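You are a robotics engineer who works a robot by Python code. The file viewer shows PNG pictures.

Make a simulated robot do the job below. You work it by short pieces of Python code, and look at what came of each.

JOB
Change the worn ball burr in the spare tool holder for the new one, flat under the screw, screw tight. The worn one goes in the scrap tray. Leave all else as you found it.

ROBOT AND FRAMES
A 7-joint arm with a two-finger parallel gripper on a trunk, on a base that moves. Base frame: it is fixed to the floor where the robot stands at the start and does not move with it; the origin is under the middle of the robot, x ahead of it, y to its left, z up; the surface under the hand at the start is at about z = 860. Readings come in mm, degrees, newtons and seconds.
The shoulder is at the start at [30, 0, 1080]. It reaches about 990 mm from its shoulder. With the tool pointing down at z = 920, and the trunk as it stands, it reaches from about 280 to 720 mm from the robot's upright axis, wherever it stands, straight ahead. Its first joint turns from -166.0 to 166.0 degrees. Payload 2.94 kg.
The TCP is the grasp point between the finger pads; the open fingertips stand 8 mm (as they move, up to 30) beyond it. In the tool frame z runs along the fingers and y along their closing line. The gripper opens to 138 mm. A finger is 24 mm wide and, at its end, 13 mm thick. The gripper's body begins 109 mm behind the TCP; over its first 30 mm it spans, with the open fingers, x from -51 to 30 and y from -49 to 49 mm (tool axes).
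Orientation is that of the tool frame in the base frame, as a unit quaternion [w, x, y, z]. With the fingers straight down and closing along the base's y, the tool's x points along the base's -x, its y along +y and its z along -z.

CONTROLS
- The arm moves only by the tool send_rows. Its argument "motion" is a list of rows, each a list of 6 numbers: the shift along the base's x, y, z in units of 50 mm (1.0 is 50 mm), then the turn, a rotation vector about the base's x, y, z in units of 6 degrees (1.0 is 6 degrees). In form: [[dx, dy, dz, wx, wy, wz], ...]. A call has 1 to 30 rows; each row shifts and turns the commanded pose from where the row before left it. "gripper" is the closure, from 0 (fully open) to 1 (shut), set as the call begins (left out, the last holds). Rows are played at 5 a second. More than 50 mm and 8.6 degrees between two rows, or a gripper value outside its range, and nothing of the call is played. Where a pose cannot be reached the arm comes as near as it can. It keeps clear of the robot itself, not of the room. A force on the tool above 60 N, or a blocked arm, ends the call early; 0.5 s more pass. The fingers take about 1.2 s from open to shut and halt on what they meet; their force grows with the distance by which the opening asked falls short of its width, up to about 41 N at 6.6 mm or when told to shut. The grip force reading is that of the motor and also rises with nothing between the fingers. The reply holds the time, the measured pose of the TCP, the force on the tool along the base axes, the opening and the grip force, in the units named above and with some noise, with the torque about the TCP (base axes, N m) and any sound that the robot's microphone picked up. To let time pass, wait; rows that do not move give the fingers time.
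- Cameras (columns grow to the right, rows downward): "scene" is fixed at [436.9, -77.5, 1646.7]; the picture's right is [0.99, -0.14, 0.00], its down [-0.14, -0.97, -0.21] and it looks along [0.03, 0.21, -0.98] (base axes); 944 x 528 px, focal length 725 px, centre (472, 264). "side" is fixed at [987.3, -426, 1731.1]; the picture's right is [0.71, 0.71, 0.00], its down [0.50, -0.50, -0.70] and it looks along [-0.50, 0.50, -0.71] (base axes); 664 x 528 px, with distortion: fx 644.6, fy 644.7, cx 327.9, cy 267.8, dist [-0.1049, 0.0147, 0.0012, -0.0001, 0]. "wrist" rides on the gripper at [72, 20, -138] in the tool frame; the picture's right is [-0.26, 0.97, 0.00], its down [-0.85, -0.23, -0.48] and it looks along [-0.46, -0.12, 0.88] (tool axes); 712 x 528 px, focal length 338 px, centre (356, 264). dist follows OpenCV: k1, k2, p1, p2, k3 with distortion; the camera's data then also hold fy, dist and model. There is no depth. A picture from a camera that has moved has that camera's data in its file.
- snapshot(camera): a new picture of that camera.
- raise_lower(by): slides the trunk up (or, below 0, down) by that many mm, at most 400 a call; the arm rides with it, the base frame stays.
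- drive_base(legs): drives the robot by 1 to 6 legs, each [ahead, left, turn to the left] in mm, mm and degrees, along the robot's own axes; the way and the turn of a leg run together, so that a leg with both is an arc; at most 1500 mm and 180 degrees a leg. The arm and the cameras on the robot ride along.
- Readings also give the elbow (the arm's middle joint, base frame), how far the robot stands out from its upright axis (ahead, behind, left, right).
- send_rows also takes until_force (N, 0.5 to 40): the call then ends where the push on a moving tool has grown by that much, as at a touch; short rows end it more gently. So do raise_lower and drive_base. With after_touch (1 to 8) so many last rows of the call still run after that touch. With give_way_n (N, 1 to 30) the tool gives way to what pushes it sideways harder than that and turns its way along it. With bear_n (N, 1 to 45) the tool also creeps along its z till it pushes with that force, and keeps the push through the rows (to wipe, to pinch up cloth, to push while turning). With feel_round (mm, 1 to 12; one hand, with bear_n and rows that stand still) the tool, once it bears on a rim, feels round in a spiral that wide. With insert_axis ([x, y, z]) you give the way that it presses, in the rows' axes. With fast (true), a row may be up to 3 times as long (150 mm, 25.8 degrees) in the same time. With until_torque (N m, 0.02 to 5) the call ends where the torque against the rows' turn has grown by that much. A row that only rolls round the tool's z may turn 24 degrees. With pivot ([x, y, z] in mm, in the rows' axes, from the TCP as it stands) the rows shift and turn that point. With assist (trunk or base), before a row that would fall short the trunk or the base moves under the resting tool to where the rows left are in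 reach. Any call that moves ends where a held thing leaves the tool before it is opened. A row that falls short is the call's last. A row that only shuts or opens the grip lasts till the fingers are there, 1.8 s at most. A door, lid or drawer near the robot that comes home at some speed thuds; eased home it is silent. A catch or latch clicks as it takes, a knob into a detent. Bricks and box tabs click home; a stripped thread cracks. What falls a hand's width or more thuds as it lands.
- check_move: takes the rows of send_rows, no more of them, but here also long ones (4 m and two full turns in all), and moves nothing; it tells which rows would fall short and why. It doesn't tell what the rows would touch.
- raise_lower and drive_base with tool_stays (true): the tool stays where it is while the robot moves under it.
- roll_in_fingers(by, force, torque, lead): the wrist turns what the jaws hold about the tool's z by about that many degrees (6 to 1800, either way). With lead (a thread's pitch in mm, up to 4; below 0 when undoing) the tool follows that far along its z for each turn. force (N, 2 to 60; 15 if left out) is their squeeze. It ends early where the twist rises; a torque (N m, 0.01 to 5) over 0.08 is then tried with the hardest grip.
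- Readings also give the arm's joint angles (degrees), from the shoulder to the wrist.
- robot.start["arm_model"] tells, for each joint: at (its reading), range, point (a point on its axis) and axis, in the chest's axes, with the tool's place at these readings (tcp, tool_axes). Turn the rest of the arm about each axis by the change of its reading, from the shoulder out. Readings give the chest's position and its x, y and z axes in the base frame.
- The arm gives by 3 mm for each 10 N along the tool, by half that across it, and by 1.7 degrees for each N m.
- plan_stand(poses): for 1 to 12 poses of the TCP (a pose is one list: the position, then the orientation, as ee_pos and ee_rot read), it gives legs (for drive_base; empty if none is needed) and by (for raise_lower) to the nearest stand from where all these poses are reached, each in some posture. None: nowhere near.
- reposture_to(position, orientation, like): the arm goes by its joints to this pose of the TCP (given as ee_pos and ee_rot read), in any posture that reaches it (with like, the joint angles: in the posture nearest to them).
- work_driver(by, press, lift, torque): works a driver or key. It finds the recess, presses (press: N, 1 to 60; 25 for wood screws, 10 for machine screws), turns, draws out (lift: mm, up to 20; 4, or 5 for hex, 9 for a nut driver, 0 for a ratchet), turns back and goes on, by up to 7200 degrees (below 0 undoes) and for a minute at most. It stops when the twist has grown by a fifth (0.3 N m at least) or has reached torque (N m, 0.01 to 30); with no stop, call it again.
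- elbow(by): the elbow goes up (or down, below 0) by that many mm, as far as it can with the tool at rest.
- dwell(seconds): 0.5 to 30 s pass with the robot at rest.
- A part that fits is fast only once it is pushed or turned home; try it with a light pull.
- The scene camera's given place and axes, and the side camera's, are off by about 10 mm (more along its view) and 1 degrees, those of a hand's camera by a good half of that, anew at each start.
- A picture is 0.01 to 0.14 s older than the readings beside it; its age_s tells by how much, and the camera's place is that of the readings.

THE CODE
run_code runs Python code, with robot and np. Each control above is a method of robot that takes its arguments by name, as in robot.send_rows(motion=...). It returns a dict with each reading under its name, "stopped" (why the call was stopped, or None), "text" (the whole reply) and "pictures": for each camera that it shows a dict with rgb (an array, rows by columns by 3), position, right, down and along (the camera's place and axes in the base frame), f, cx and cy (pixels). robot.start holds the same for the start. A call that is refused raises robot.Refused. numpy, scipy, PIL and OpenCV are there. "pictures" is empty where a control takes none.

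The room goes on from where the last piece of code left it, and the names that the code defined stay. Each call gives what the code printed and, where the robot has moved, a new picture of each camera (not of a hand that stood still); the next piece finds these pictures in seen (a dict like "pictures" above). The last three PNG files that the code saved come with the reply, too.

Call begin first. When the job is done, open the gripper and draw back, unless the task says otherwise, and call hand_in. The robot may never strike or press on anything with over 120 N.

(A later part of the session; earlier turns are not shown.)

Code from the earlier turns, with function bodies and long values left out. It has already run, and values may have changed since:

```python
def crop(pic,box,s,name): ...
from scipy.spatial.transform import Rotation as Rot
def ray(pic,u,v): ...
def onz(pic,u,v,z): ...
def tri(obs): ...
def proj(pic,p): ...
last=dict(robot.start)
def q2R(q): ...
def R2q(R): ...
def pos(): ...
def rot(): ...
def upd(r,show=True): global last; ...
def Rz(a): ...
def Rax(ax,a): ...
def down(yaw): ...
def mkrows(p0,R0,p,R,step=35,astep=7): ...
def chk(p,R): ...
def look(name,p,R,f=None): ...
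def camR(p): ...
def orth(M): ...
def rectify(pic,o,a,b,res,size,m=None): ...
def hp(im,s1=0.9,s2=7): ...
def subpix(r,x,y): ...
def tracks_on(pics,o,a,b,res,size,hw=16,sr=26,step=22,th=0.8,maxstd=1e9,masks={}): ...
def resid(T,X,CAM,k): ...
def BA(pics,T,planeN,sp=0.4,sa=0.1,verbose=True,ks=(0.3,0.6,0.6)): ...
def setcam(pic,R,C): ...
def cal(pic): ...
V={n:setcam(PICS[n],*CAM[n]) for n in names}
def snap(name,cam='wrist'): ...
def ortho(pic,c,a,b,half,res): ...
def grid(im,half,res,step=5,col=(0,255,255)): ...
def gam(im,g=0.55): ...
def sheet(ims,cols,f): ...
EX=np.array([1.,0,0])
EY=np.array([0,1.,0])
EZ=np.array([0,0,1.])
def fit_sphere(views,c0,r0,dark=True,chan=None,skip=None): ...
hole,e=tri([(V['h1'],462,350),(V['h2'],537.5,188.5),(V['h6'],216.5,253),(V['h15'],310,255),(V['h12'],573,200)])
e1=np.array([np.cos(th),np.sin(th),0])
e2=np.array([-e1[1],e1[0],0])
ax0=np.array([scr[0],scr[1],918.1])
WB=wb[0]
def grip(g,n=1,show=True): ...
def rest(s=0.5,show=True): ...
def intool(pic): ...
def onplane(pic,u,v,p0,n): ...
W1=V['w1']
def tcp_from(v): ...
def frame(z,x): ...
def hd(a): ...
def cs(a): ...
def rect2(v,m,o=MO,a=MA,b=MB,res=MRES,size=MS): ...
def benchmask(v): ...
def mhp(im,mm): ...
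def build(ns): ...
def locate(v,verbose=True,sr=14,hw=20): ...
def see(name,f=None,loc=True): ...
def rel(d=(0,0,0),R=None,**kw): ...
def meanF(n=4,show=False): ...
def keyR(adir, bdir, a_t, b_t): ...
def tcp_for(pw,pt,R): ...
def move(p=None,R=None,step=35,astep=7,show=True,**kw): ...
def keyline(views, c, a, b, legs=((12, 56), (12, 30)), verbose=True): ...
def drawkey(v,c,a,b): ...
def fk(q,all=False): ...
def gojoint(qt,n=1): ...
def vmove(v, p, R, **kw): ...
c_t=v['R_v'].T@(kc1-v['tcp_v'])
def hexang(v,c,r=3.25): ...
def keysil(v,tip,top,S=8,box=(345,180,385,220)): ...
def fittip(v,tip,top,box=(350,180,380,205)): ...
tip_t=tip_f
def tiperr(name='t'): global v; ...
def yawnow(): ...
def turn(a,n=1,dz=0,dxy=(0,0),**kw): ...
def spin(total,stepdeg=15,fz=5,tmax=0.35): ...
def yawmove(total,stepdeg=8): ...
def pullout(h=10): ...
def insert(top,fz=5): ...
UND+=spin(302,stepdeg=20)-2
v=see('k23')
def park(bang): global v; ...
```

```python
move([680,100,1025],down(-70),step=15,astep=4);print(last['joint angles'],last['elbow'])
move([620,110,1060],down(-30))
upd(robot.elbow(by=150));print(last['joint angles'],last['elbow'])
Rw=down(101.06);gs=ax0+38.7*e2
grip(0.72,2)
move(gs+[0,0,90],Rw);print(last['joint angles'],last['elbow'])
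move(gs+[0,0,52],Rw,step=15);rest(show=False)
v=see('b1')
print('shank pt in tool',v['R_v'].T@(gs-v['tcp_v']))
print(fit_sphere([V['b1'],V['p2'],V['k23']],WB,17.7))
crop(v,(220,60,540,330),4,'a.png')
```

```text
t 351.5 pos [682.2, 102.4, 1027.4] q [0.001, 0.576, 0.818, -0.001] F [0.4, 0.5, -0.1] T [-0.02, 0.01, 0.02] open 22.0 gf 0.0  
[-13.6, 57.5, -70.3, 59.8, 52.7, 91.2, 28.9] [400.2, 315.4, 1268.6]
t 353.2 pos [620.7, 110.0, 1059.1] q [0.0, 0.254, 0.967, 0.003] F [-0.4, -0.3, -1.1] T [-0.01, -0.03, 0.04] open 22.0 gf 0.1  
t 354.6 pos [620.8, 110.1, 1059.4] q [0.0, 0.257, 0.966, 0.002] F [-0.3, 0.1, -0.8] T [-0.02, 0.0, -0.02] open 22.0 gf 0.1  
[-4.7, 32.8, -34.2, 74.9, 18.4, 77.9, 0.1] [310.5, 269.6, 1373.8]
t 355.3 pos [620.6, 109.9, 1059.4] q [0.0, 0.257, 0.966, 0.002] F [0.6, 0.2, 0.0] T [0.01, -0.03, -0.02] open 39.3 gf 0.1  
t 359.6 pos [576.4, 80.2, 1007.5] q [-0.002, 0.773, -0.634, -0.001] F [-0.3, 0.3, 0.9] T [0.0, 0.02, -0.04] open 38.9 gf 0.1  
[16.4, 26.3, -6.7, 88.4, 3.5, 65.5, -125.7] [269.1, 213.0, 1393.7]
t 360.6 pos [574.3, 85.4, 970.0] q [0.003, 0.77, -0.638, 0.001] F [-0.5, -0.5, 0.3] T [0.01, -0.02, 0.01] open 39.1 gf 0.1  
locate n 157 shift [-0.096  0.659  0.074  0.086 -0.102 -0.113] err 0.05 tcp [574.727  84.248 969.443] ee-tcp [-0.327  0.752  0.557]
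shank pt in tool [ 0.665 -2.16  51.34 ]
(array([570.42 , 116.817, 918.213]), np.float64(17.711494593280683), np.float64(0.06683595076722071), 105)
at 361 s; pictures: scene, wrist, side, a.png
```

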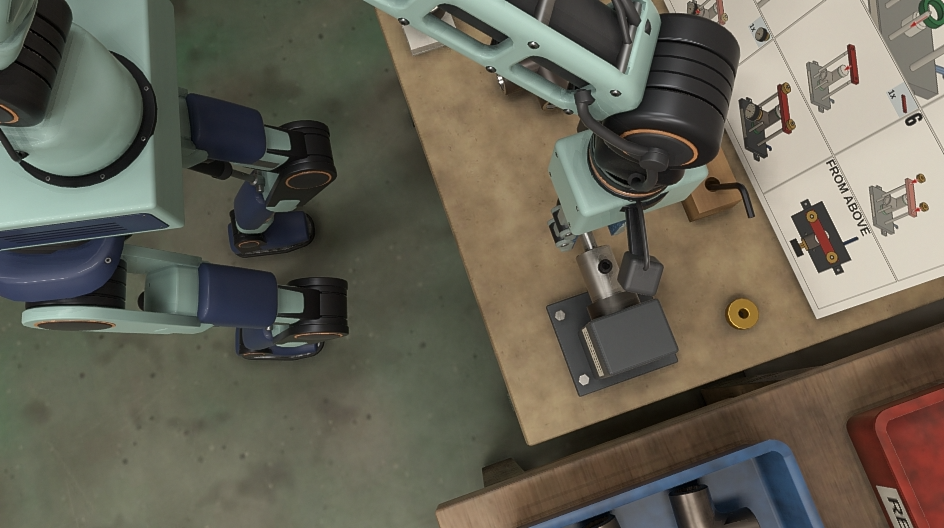

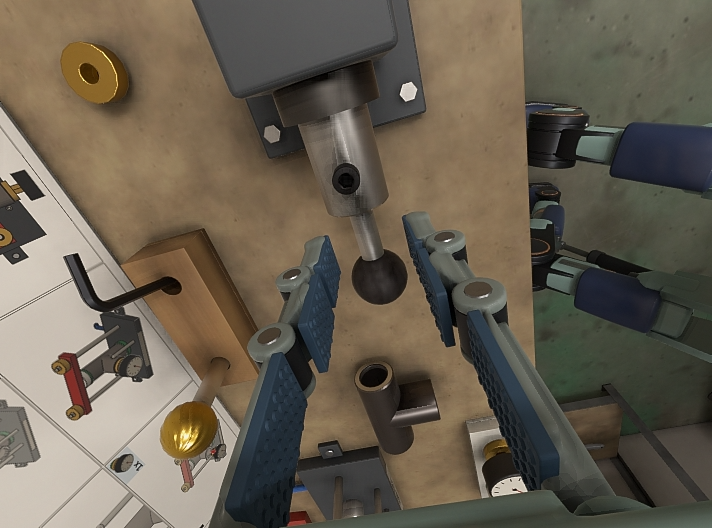

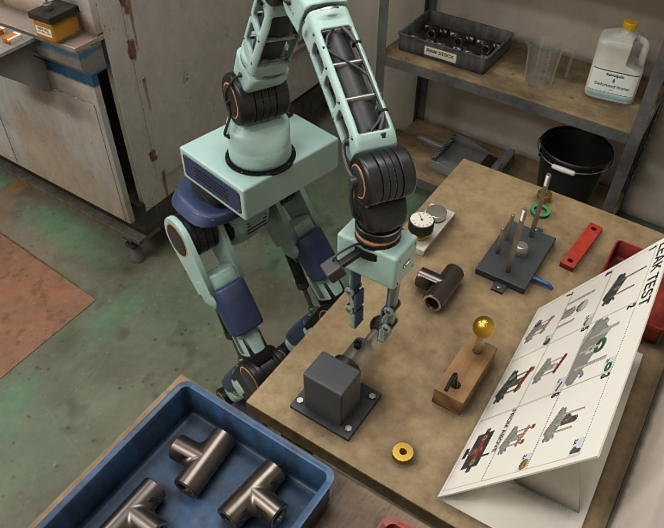

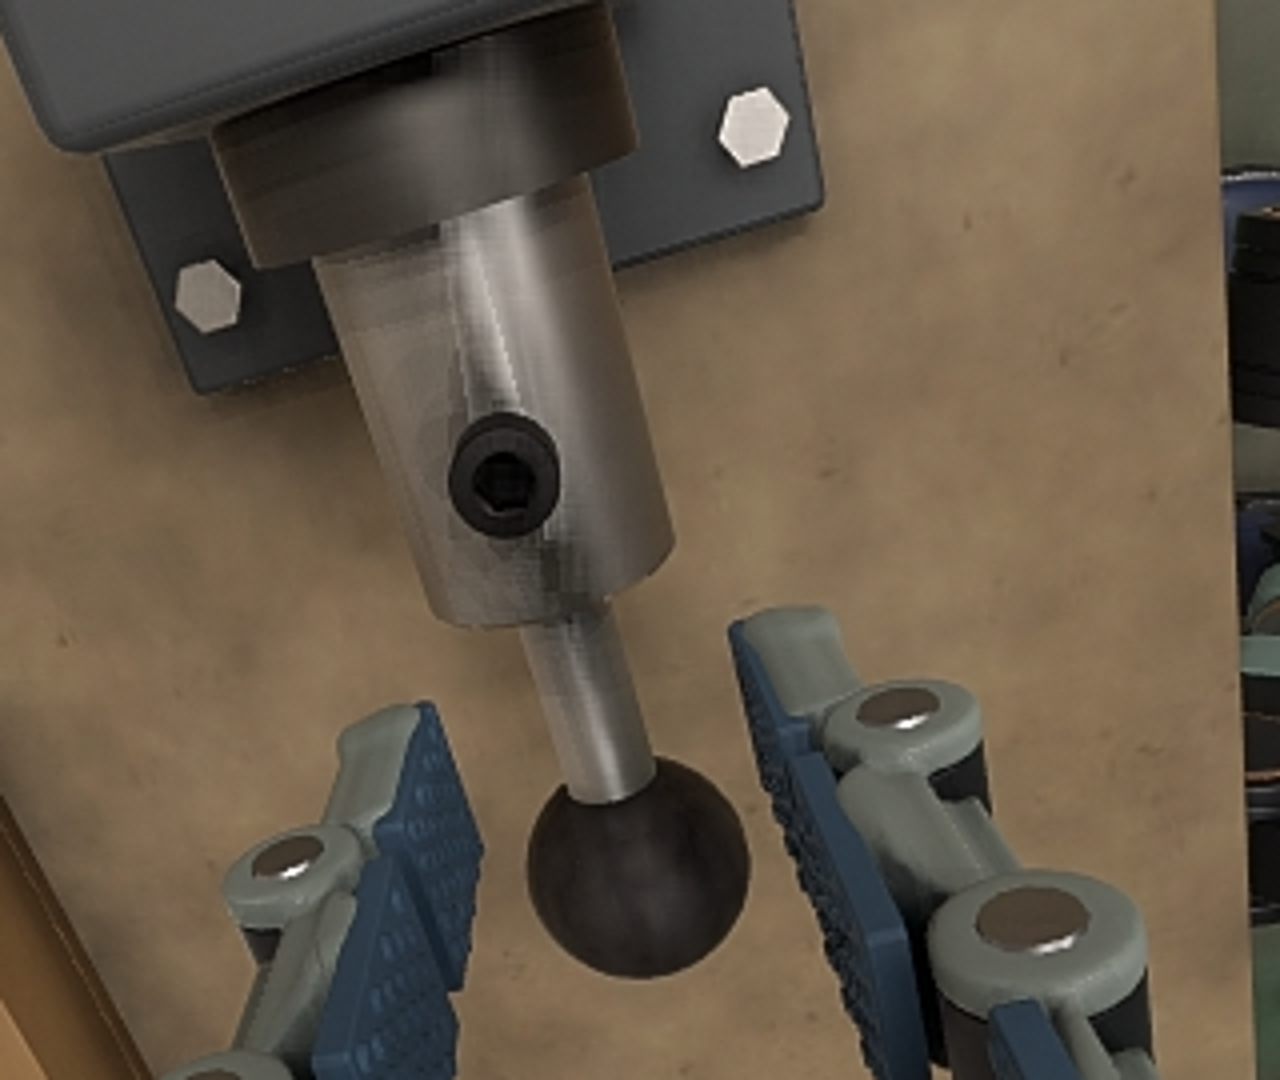

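```python
def servo(p,R,tol=0.7,n=4,name='sv',step=5,**kw):
    global v
    for i in range(n+1):
        v=snap(name);v=V[name]=locate(v,False)
        if 'tcp_v' not in v: v['tcp_v']=(pos()+tcp_from(v)[0])/2;v['R_v']=rot()
        e=np.array(p)-v['tcp_v'];ea=np.degrees(Rot.from_matrix(R@v['R_v'].T).as_rotvec())
        print('servo err',e.round(2),ea.round(2))
        if (np.linalg.norm(e)<tol and np.linalg.norm(ea)<0.4) or i==n: break
        g=1 if np.linalg.norm(e)>4 else 0.75
        move(pos()+g*e,Rot.from_rotvec(np.radians(ea)*0.9).as_matrix()@rot(),step=step,astep=3,show=False,**kw)
        if last['stopped']: print(last['stopped']);break
        rest(show=False)
    return v
servo(gs+[0,0,15],Rw,until_force=4)
grip(0.86,2);grip(1.0,5);print(meanF())
v=see('b2');crop(v,(220,60,540,330),4,'a.png')
```

```text
servo err [  2.13  -0.35 -36.34] [ 0.12 -0.11  0.39]
servo err [-1.37 -0.37 -1.12] [ 0.12 -0.14 -0.11]
servo err [-0.4  -0.48 -0.18] [ 0.12 -0.15 -0.11]
t 365.4 pos [577.8, 84.8, 932.5] q [-0.002, 0.773, -0.635, 0.001] F [0.3, -0.7, 0.6] T [-0.03, 0.01, 0.0] open 18.9 gf 0.3  
t 367.0 pos [577.5, 84.1, 933.3] q [-0.001, 0.772, -0.636, 0.0] F [-2.4, -0.3, 0.4] T [0.0, 0.03, -0.06] open 13.6 gf 40.9  
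(array([-2.5,  0.2,  0.6]), array([ 0.04,  0.05, -0.05]))
locate n 122 shift [-0.153 -1.99   0.179  0.091  0.042 -0.108] err 0.05 tcp [576.63   83.505 932.952] ee-tcp [0.87  0.495 0.348]
at 368 s; pictures: scene, wrist, side, a.png
```

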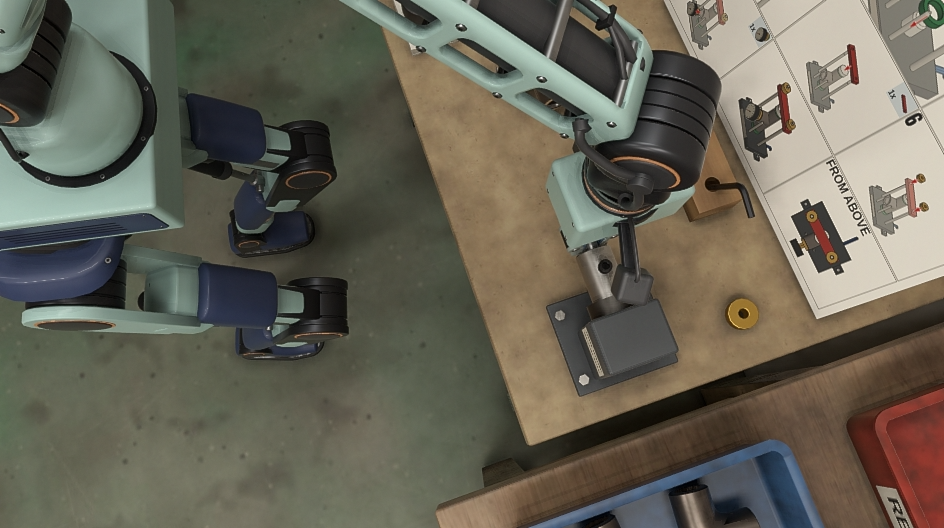

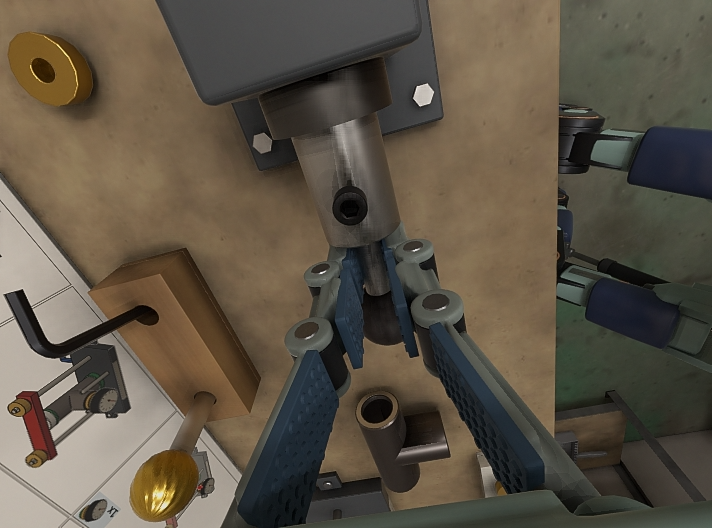

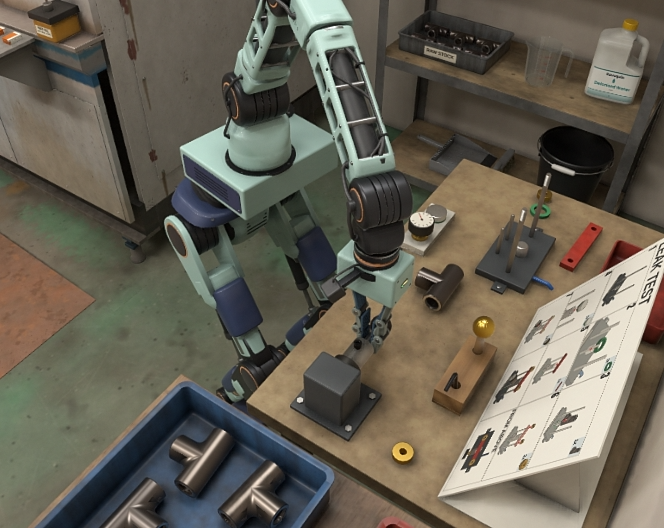

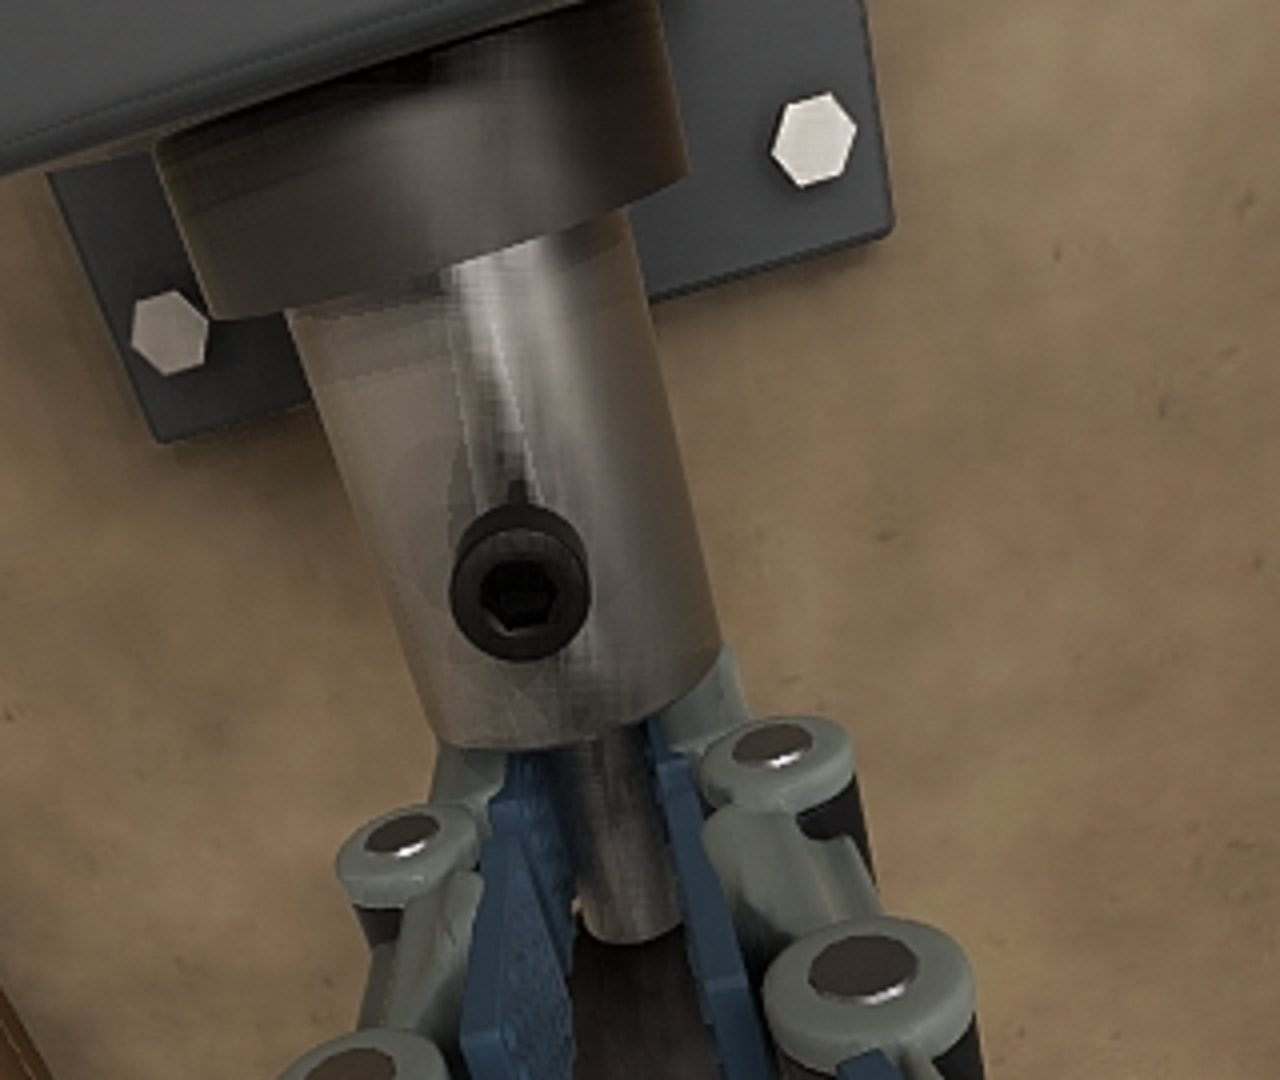

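```python
ball_t=v['R_v'].T@(WB-v['tcp_v']);print('ball in tool',ball_t)
P0=pos().copy()
F,Tq=meanF()
for i in range(18):
    lat=np.clip(0.12*(F@e1),-0.5,0.5)*e1+np.clip(0.2*(F[2]+1.5),-0.5,0.5)*EZ
    rel((2 if i<4 else 3.5)*e2+lat,step=2,show=False,until_force=10)
    st=last['stopped'];F,Tq=meanF(3);d=pos()-P0
    print('out %.1f lat %.1f z %.1f'%(d@e2,d@e1,d[2]),'F(e1,e2,z)',np.round([F@e1,F@e2,F[2]],1),'T',np.round([Tq@e1,Tq@e2,Tq[2]],2),last['opening'],st or '')
    if st or abs(F@e2)>12: break
v=see('b3');crop(v,(220,60,540,330),4,'a.png')
```

```text
ball in tool [-33.824  -0.29   14.903]
out 0.1 lat -0.1 z 0.0 F(e1,e2,z) [-1.5 -3.5 -0.1] T [ 0.    0.02 -0.06] 13.6 
out 3.2 lat -1.5 z -1.3 F(e1,e2,z) [-1.4 -2.3 -0.2] T [-0.04 -0.01 -0.07] 13.6 
out 6.2 lat -0.0 z 0.0 F(e1,e2,z) [-0.5  0.5 -2. ] T [0.07 0.01 0.02] 13.6 
out 6.7 lat -0.2 z 0.2 F(e1,e2,z) [-3.  -1.4 -2.4] T [ 0.11  0.02 -0.16] 13.6 
out 9.5 lat 0.4 z -1.2 F(e1,e2,z) [-1.1  0.  -0.5] T [-0.03  0.03 -0.02] 13.6 
out 14.6 lat -1.7 z -1.4 F(e1,e2,z) [ 0.3 -0.5 -2.8] T [ 0.03 -0.04  0.02] 13.6 
out 17.9 lat 0.1 z 0.0 F(e1,e2,z) [-0.7  0.5 -0.9] T [-0.01 -0.02 -0.02] 13.6 
out 22.5 lat 0.3 z 0.4 F(e1,e2,z) [ 0.6 -0.7 -0.6] T [0.03 0.   0.01] 13.6 
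out 24.6 lat -0.9 z -0.2 F(e1,e2,z) [ 0.2 -0.4 -3.8] T [ 0.19 -0.02 -0.04] 13.6 
out 27.9 lat -0.6 z 0.3 F(e1,e2,z) [-0.3 -0.6 -2.5] T [ 0.06  0.02 -0.01] 13.6 
out 30.7 lat -0.6 z -0.3 F(e1,e2,z) [-0.1 -0.1 -1.2] T [-0.06  0.02  0.02] 13.6 
out 35.7 lat 0.5 z -0.1 F(e1,e2,z) [-2.6  0.1 -1.8] T [ 0.04  0.06 -0.11] 13.6 
out 39.0 lat -1.5 z -0.4 F(e1,e2,z) [-0.7 -0.2  0.9] T [-0.03 -0.   -0.02] 13.6 
out 42.4 lat -1.3 z 0.3 F(e1,e2,z) [ 0.3 -0.1 -0.6] T [-0.04 -0.    0.  ] 13.6 
out 46.9 lat 0.3 z -0.5 F(e1,e2,z) [ 0.2 -0.5 -0.4] T [-0.05 -0.02  0.04] 13.6 
out 49.1 lat -1.0 z -0.3 F(e1,e2,z) [0.  0.2 0.1] T [-0.05  0.02 -0.01] 13.6 
out 52.9 lat -1.3 z 1.0 F(e1,e2,z) [-0.4 -0.1  0.2] T [-0.07  0.01  0.01] 13.6 
out 57.6 lat -1.4 z -0.8 F(e1,e2,z) [-0.  -0.1  0.5] T [-0.01  0.03 -0.03] 13.6 
locate n 181 shift [ 0.471  0.34   0.34   0.065  0.087 -0.01 ] err 0.05 tcp [564.601 138.437 933.417] ee-tcp [ 0.499  1.863 -0.917]
at 395 s; pictures: scene, wrist, side, a.png
```

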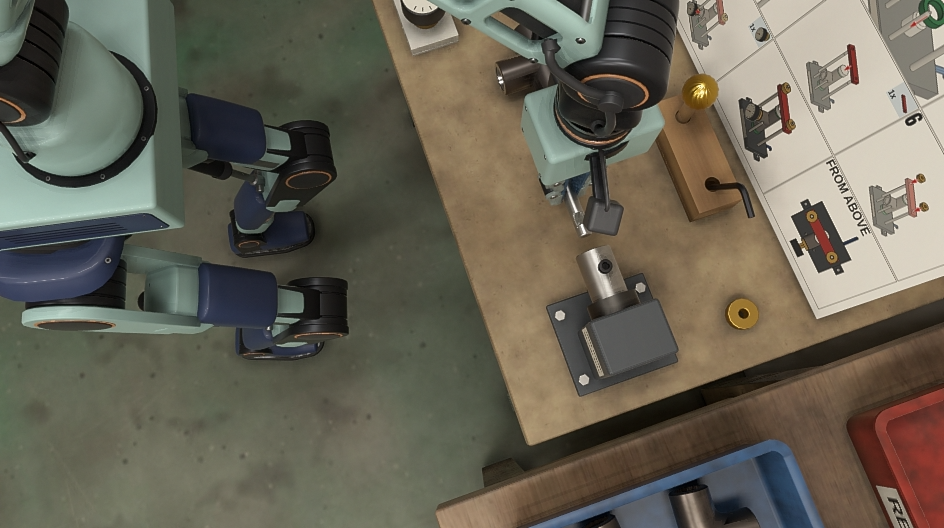

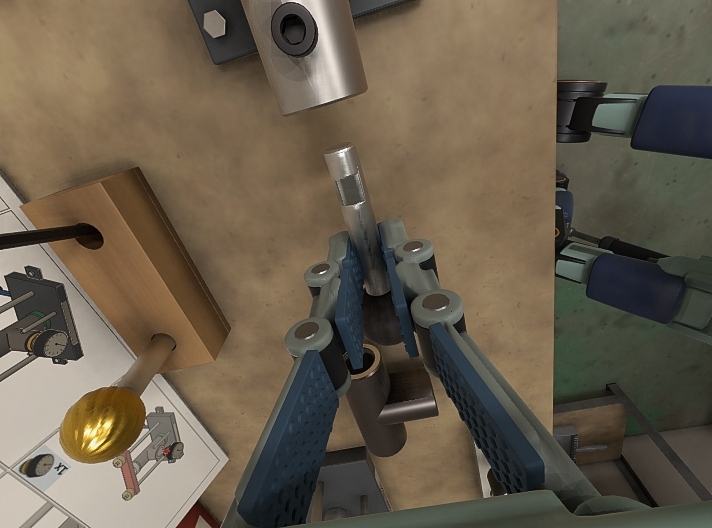

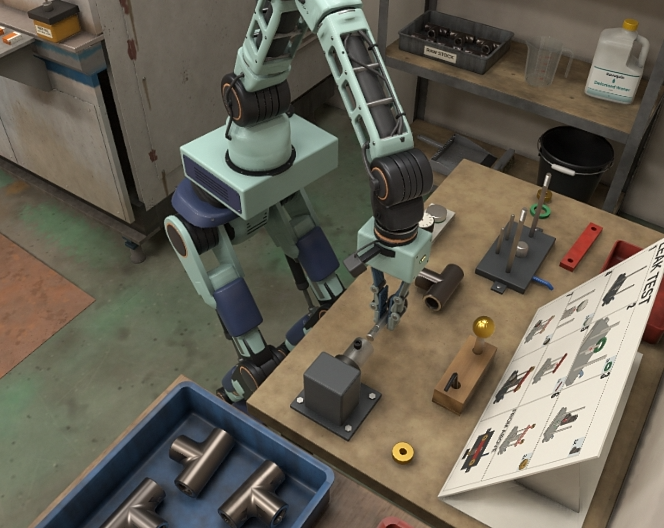

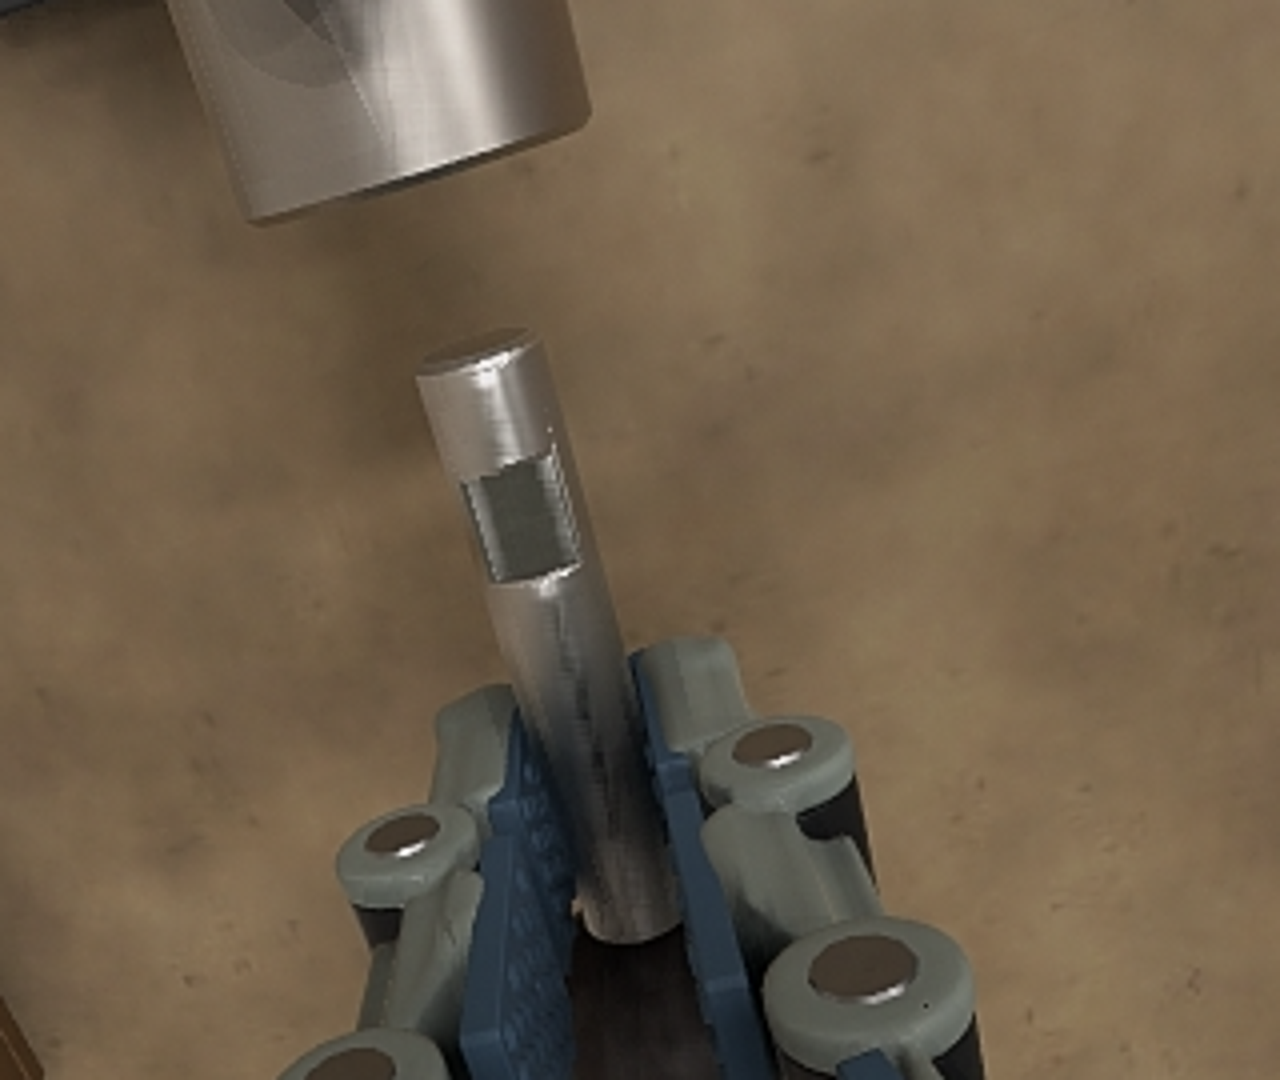

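```python
t=intool(V['b3'])
ims=[grid(ortho(t,[ball_t[0]+60,0,14.9-dz],EX,EY,(40,14),0.07),(40,14),0.07,5) for dz in (0,5.2)]
sheet(ims,1,'a.png')
rel([0,0,40],step=15)
move([520,230,1090],down(90),step=30)
move([560,480,1120],down(70),step=30);rest()
v=see('b4');print(last['joint angles'],meanF(6))
crop(v,(0,0,712,528),2,'b.png')
```

```text
t 396.6 pos [564.9, 141.1, 972.6] q [0.0, 0.773, -0.635, 0.001] F [-0.5, -0.5, -2.3] T [-0.03, -0.02, -0.02] open 13.6 gf 40.7  
t 398.3 pos [519.8, 229.4, 1091.7] q [0.0, 0.708, -0.707, -0.002] F [0.4, 0.2, -3.5] T [-0.03, -0.01, 0.0] open 13.6 gf 41.1  
t 400.5 pos [559.7, 482.0, 1120.3] q [0.0, -0.573, 0.82, -0.001] F [0.4, 0.3, -1.6] T [-0.01, 0.0, 0.01] open 13.6 gf 40.7  
t 401.0 pos [560.4, 480.9, 1119.5] q [0.0, -0.573, 0.82, -0.001] F [-0.2, -0.7, -2.5] T [-0.03, 0.03, 0.0] open 13.6 gf 40.4  
locate n 212 shift [ 0.653 -0.809  1.522  0.149 -0.061  0.018] err 0.05 tcp [ 559.705  480.776 1119.798] ee-tcp [ 0.695  0.124 -0.298]
[-20.9, 21.2, 5.1, 77.3, -2.0, 81.6, -44.5] (array([-0.3,  0.3, -2.5]), array([-0.05,  0.02, -0.01]))
at 402 s; pictures: scene, wrist, side, a.png, b.png
```

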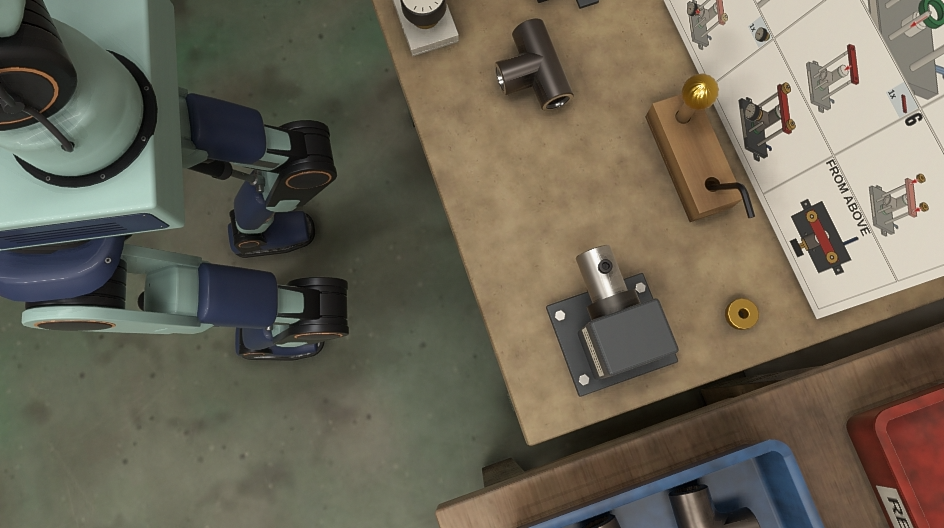

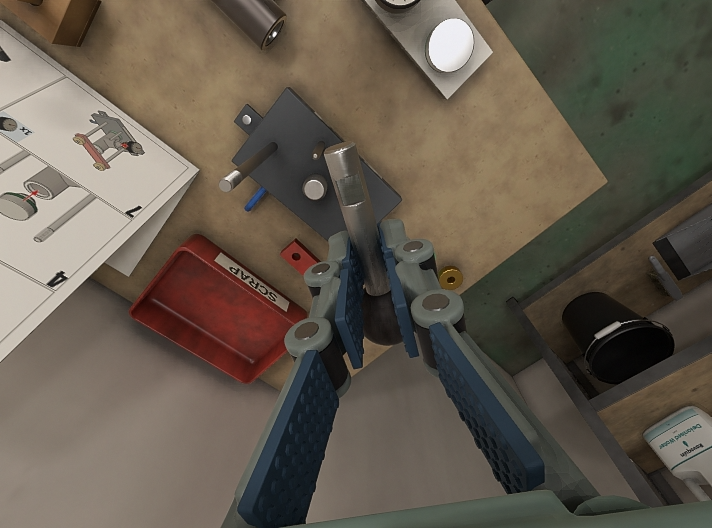

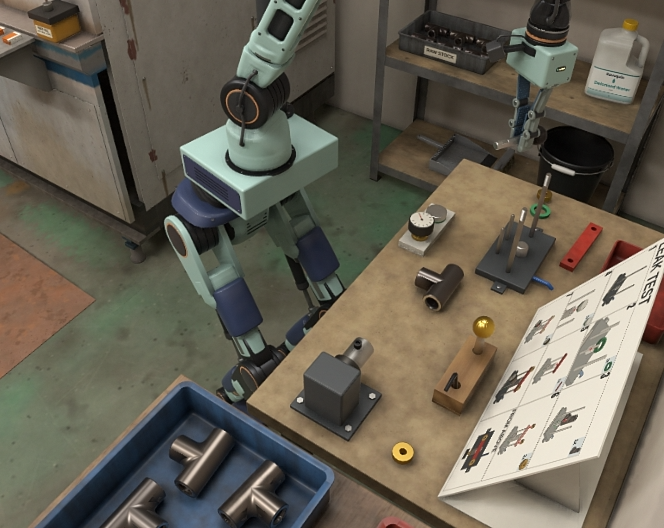

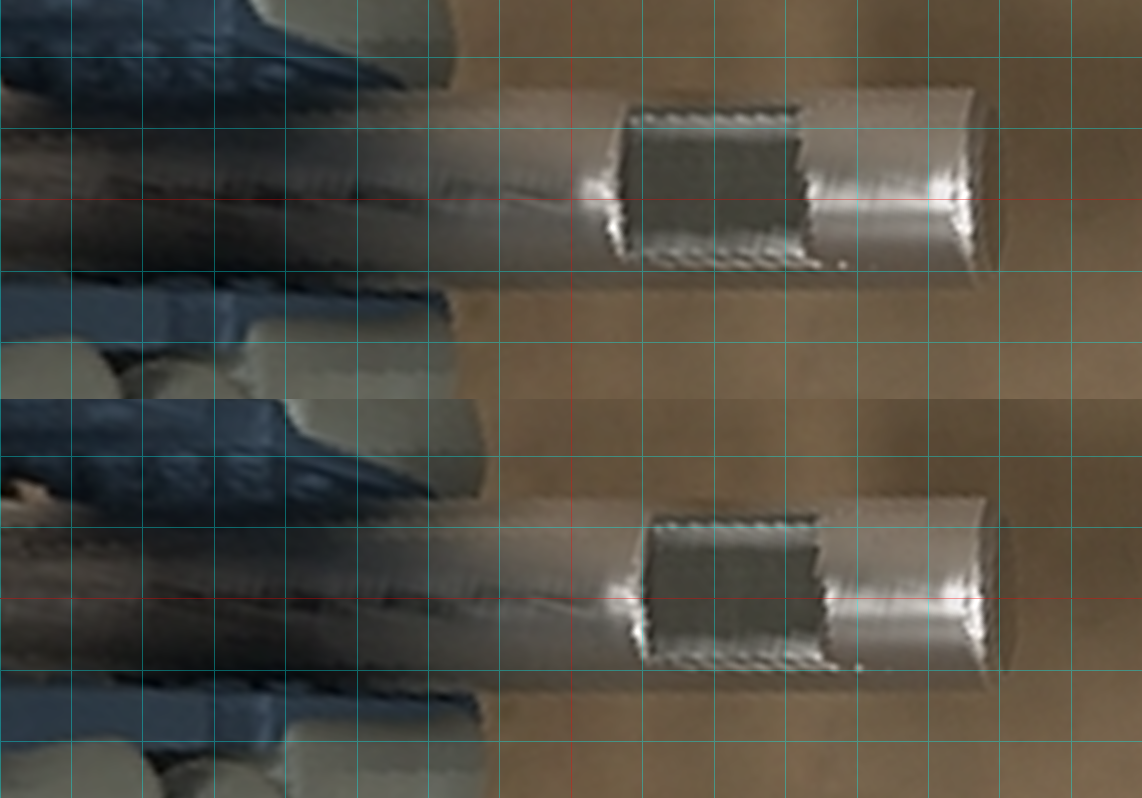

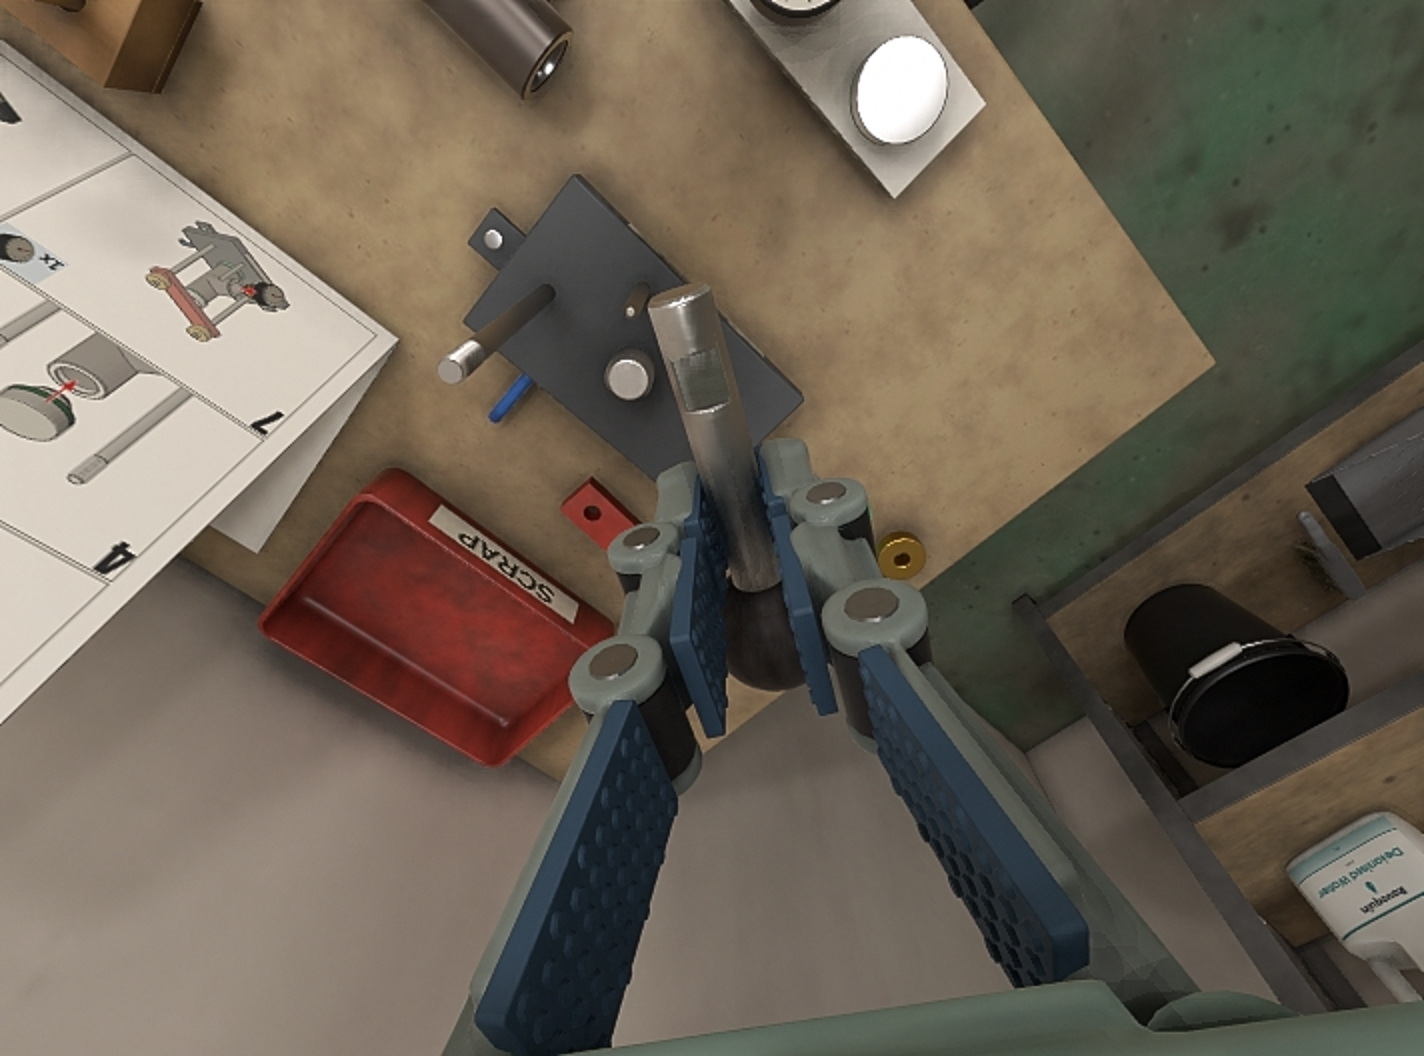

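```python
B=V['b4'];S0=V['s0']
def eb(p): p=np.array(p);return np.array([p@e1,p@e2,p[2]]).round(1)
for nm,obs in dict(farR=[(B,130,314),(S0,394,437),(W1,348,459)],farL=[(B,247,383),(S0,509,430),(W1,455,452)],nearR=[(B,178,249),(S0,387,383),(W1,339,410)],cardc=[(B,199.5,170.5),(S0,358.5,330),(W1,310,359)],foot=[(B,129,276.5),(S0,373,412),(W1,330.5,434)]).items():
    p,e=tri(obs);print(nm,p,eb(p),e)
print('floor corners',eb(onz(B,152,299,862)),eb(onz(B,253,363,862)))
def be(a,b,z): return a*e1+b*e2+z*EZ
for tilt in (15,25,35):
    Rt=Rax(e2,-tilt)@down(101.06)
    pt=tcp_for(be(905,385,880),np.array([0,0,14.9]),Rt)
    print(tilt,pt);chk(pt,Rt)
```

```text
farR [904.176 458.67  909.895] [975.4 276.7 909.9] [1.1, 0.8, 0.4]
farL [871.219 639.467 909.226] [977.7 460.5 909.2] [3.9, 3.3, 0.7]
nearR [792.788 434.631 897.64 ] [861.4 274.5 897.6] [0.6, 1.5, 1.7]
cardc [718.908 384.055 865.266] [779.2 239.  865.3] [0.4, 0.5, 0.3]
foot [901.318 425.097 866.422] [966.1 244.3 866.4] [0.9, 0.7, 0.5]
floor corners [983.  284.6 862. ] [986.5 458.3 862. ]
15 [810.549 550.722 894.392]
every row is in reach
25 [808.154 550.254 893.504]
every row is in reach
35 [805.947 549.822 892.205]
every row is in reach
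at 402 s; pictures: scene, wrist, side
```

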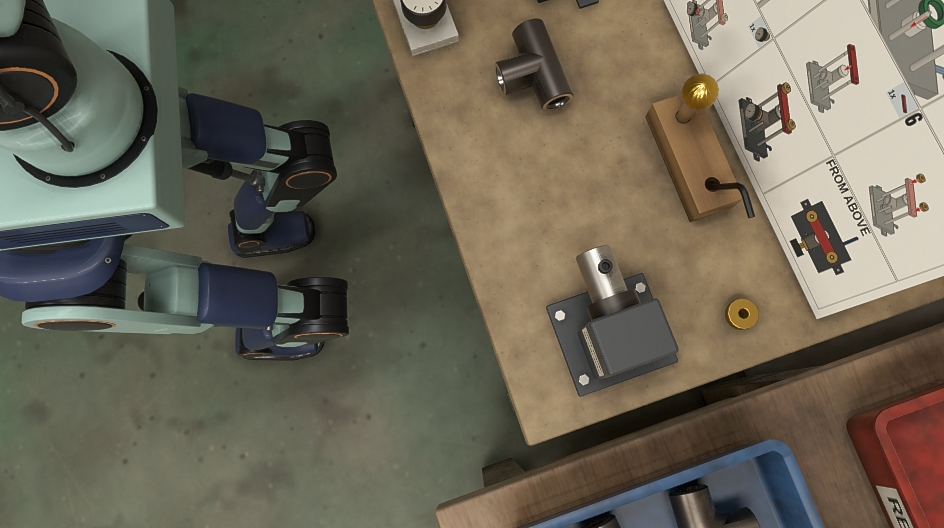

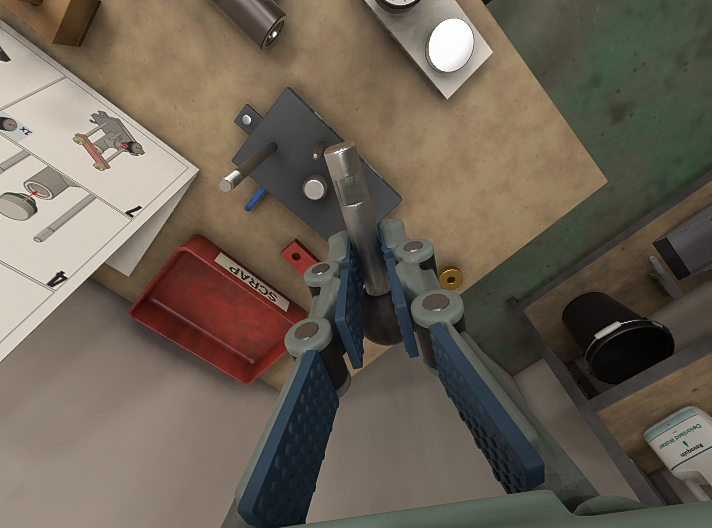

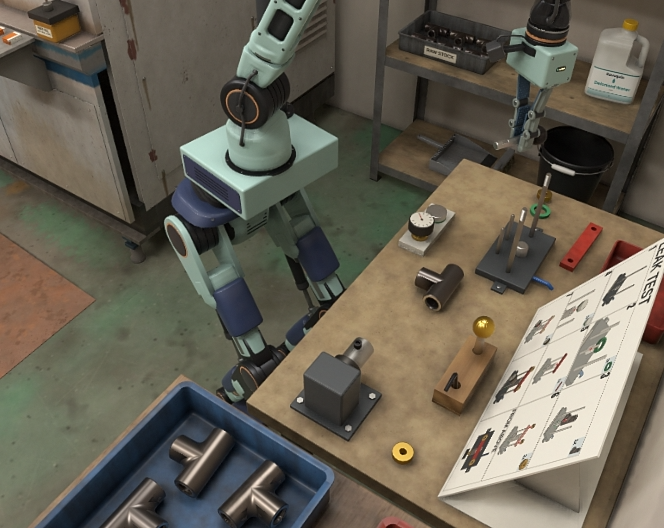

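```python
Rt=Rax(e2,-28)@down(101.06);gpt=np.array([0,0,14.9])
move(tcp_for(be(730,378,1090),gpt,Rt),Rt,step=25,astep=5)
move(tcp_for(be(810,380,1050),gpt,Rt),Rt,step=25)
move(tcp_for(be(905,380,950),gpt,Rt),Rt,step=20);rest()
print(last['joint angles'],last['elbow'])
v=see('b5');crop(v,(0,0,712,528),2,'a.png')
```

```text
t 404.5 pos [638.0, 507.2, 1103.2] q [-0.186, 0.748, -0.617, 0.157] F [0.2, -0.1, -3.1] T [-0.04, -0.01, -0.04] open 13.6 gf 41.1  
t 405.7 pos [714.3, 526.0, 1066.3] q [-0.187, 0.748, -0.618, 0.152] F [-0.8, 0.3, -2.1] T [-0.04, -0.01, 0.0] open 13.6 gf 40.9  
t 407.7 pos [812.5, 546.7, 960.9] q [-0.187, 0.751, -0.614, 0.155] F [-0.9, -1.2, -2.4] T [-0.03, 0.03, 0.01] open 13.6 gf 40.5  
t 408.2 pos [812.5, 546.7, 960.7] q [-0.187, 0.751, -0.614, 0.155] F [0.4, 0.9, -3.1] T [-0.05, 0.03, 0.01] open 13.6 gf 41.3  
[-20.4, 51.3, 5.9, 58.1, -14.2, 43.8, -71.1] [372.9, 381.6, 1284.4]
locate n 17 shift [ 0.383 -0.832  0.863  0.173 -0.046 -0.11 ] err 0.09 tcp [809.842 545.282 961.021] ee-tcp [ 2.658  1.418 -0.321]
at 408 s; pictures: scene, wrist, side, a.png
```

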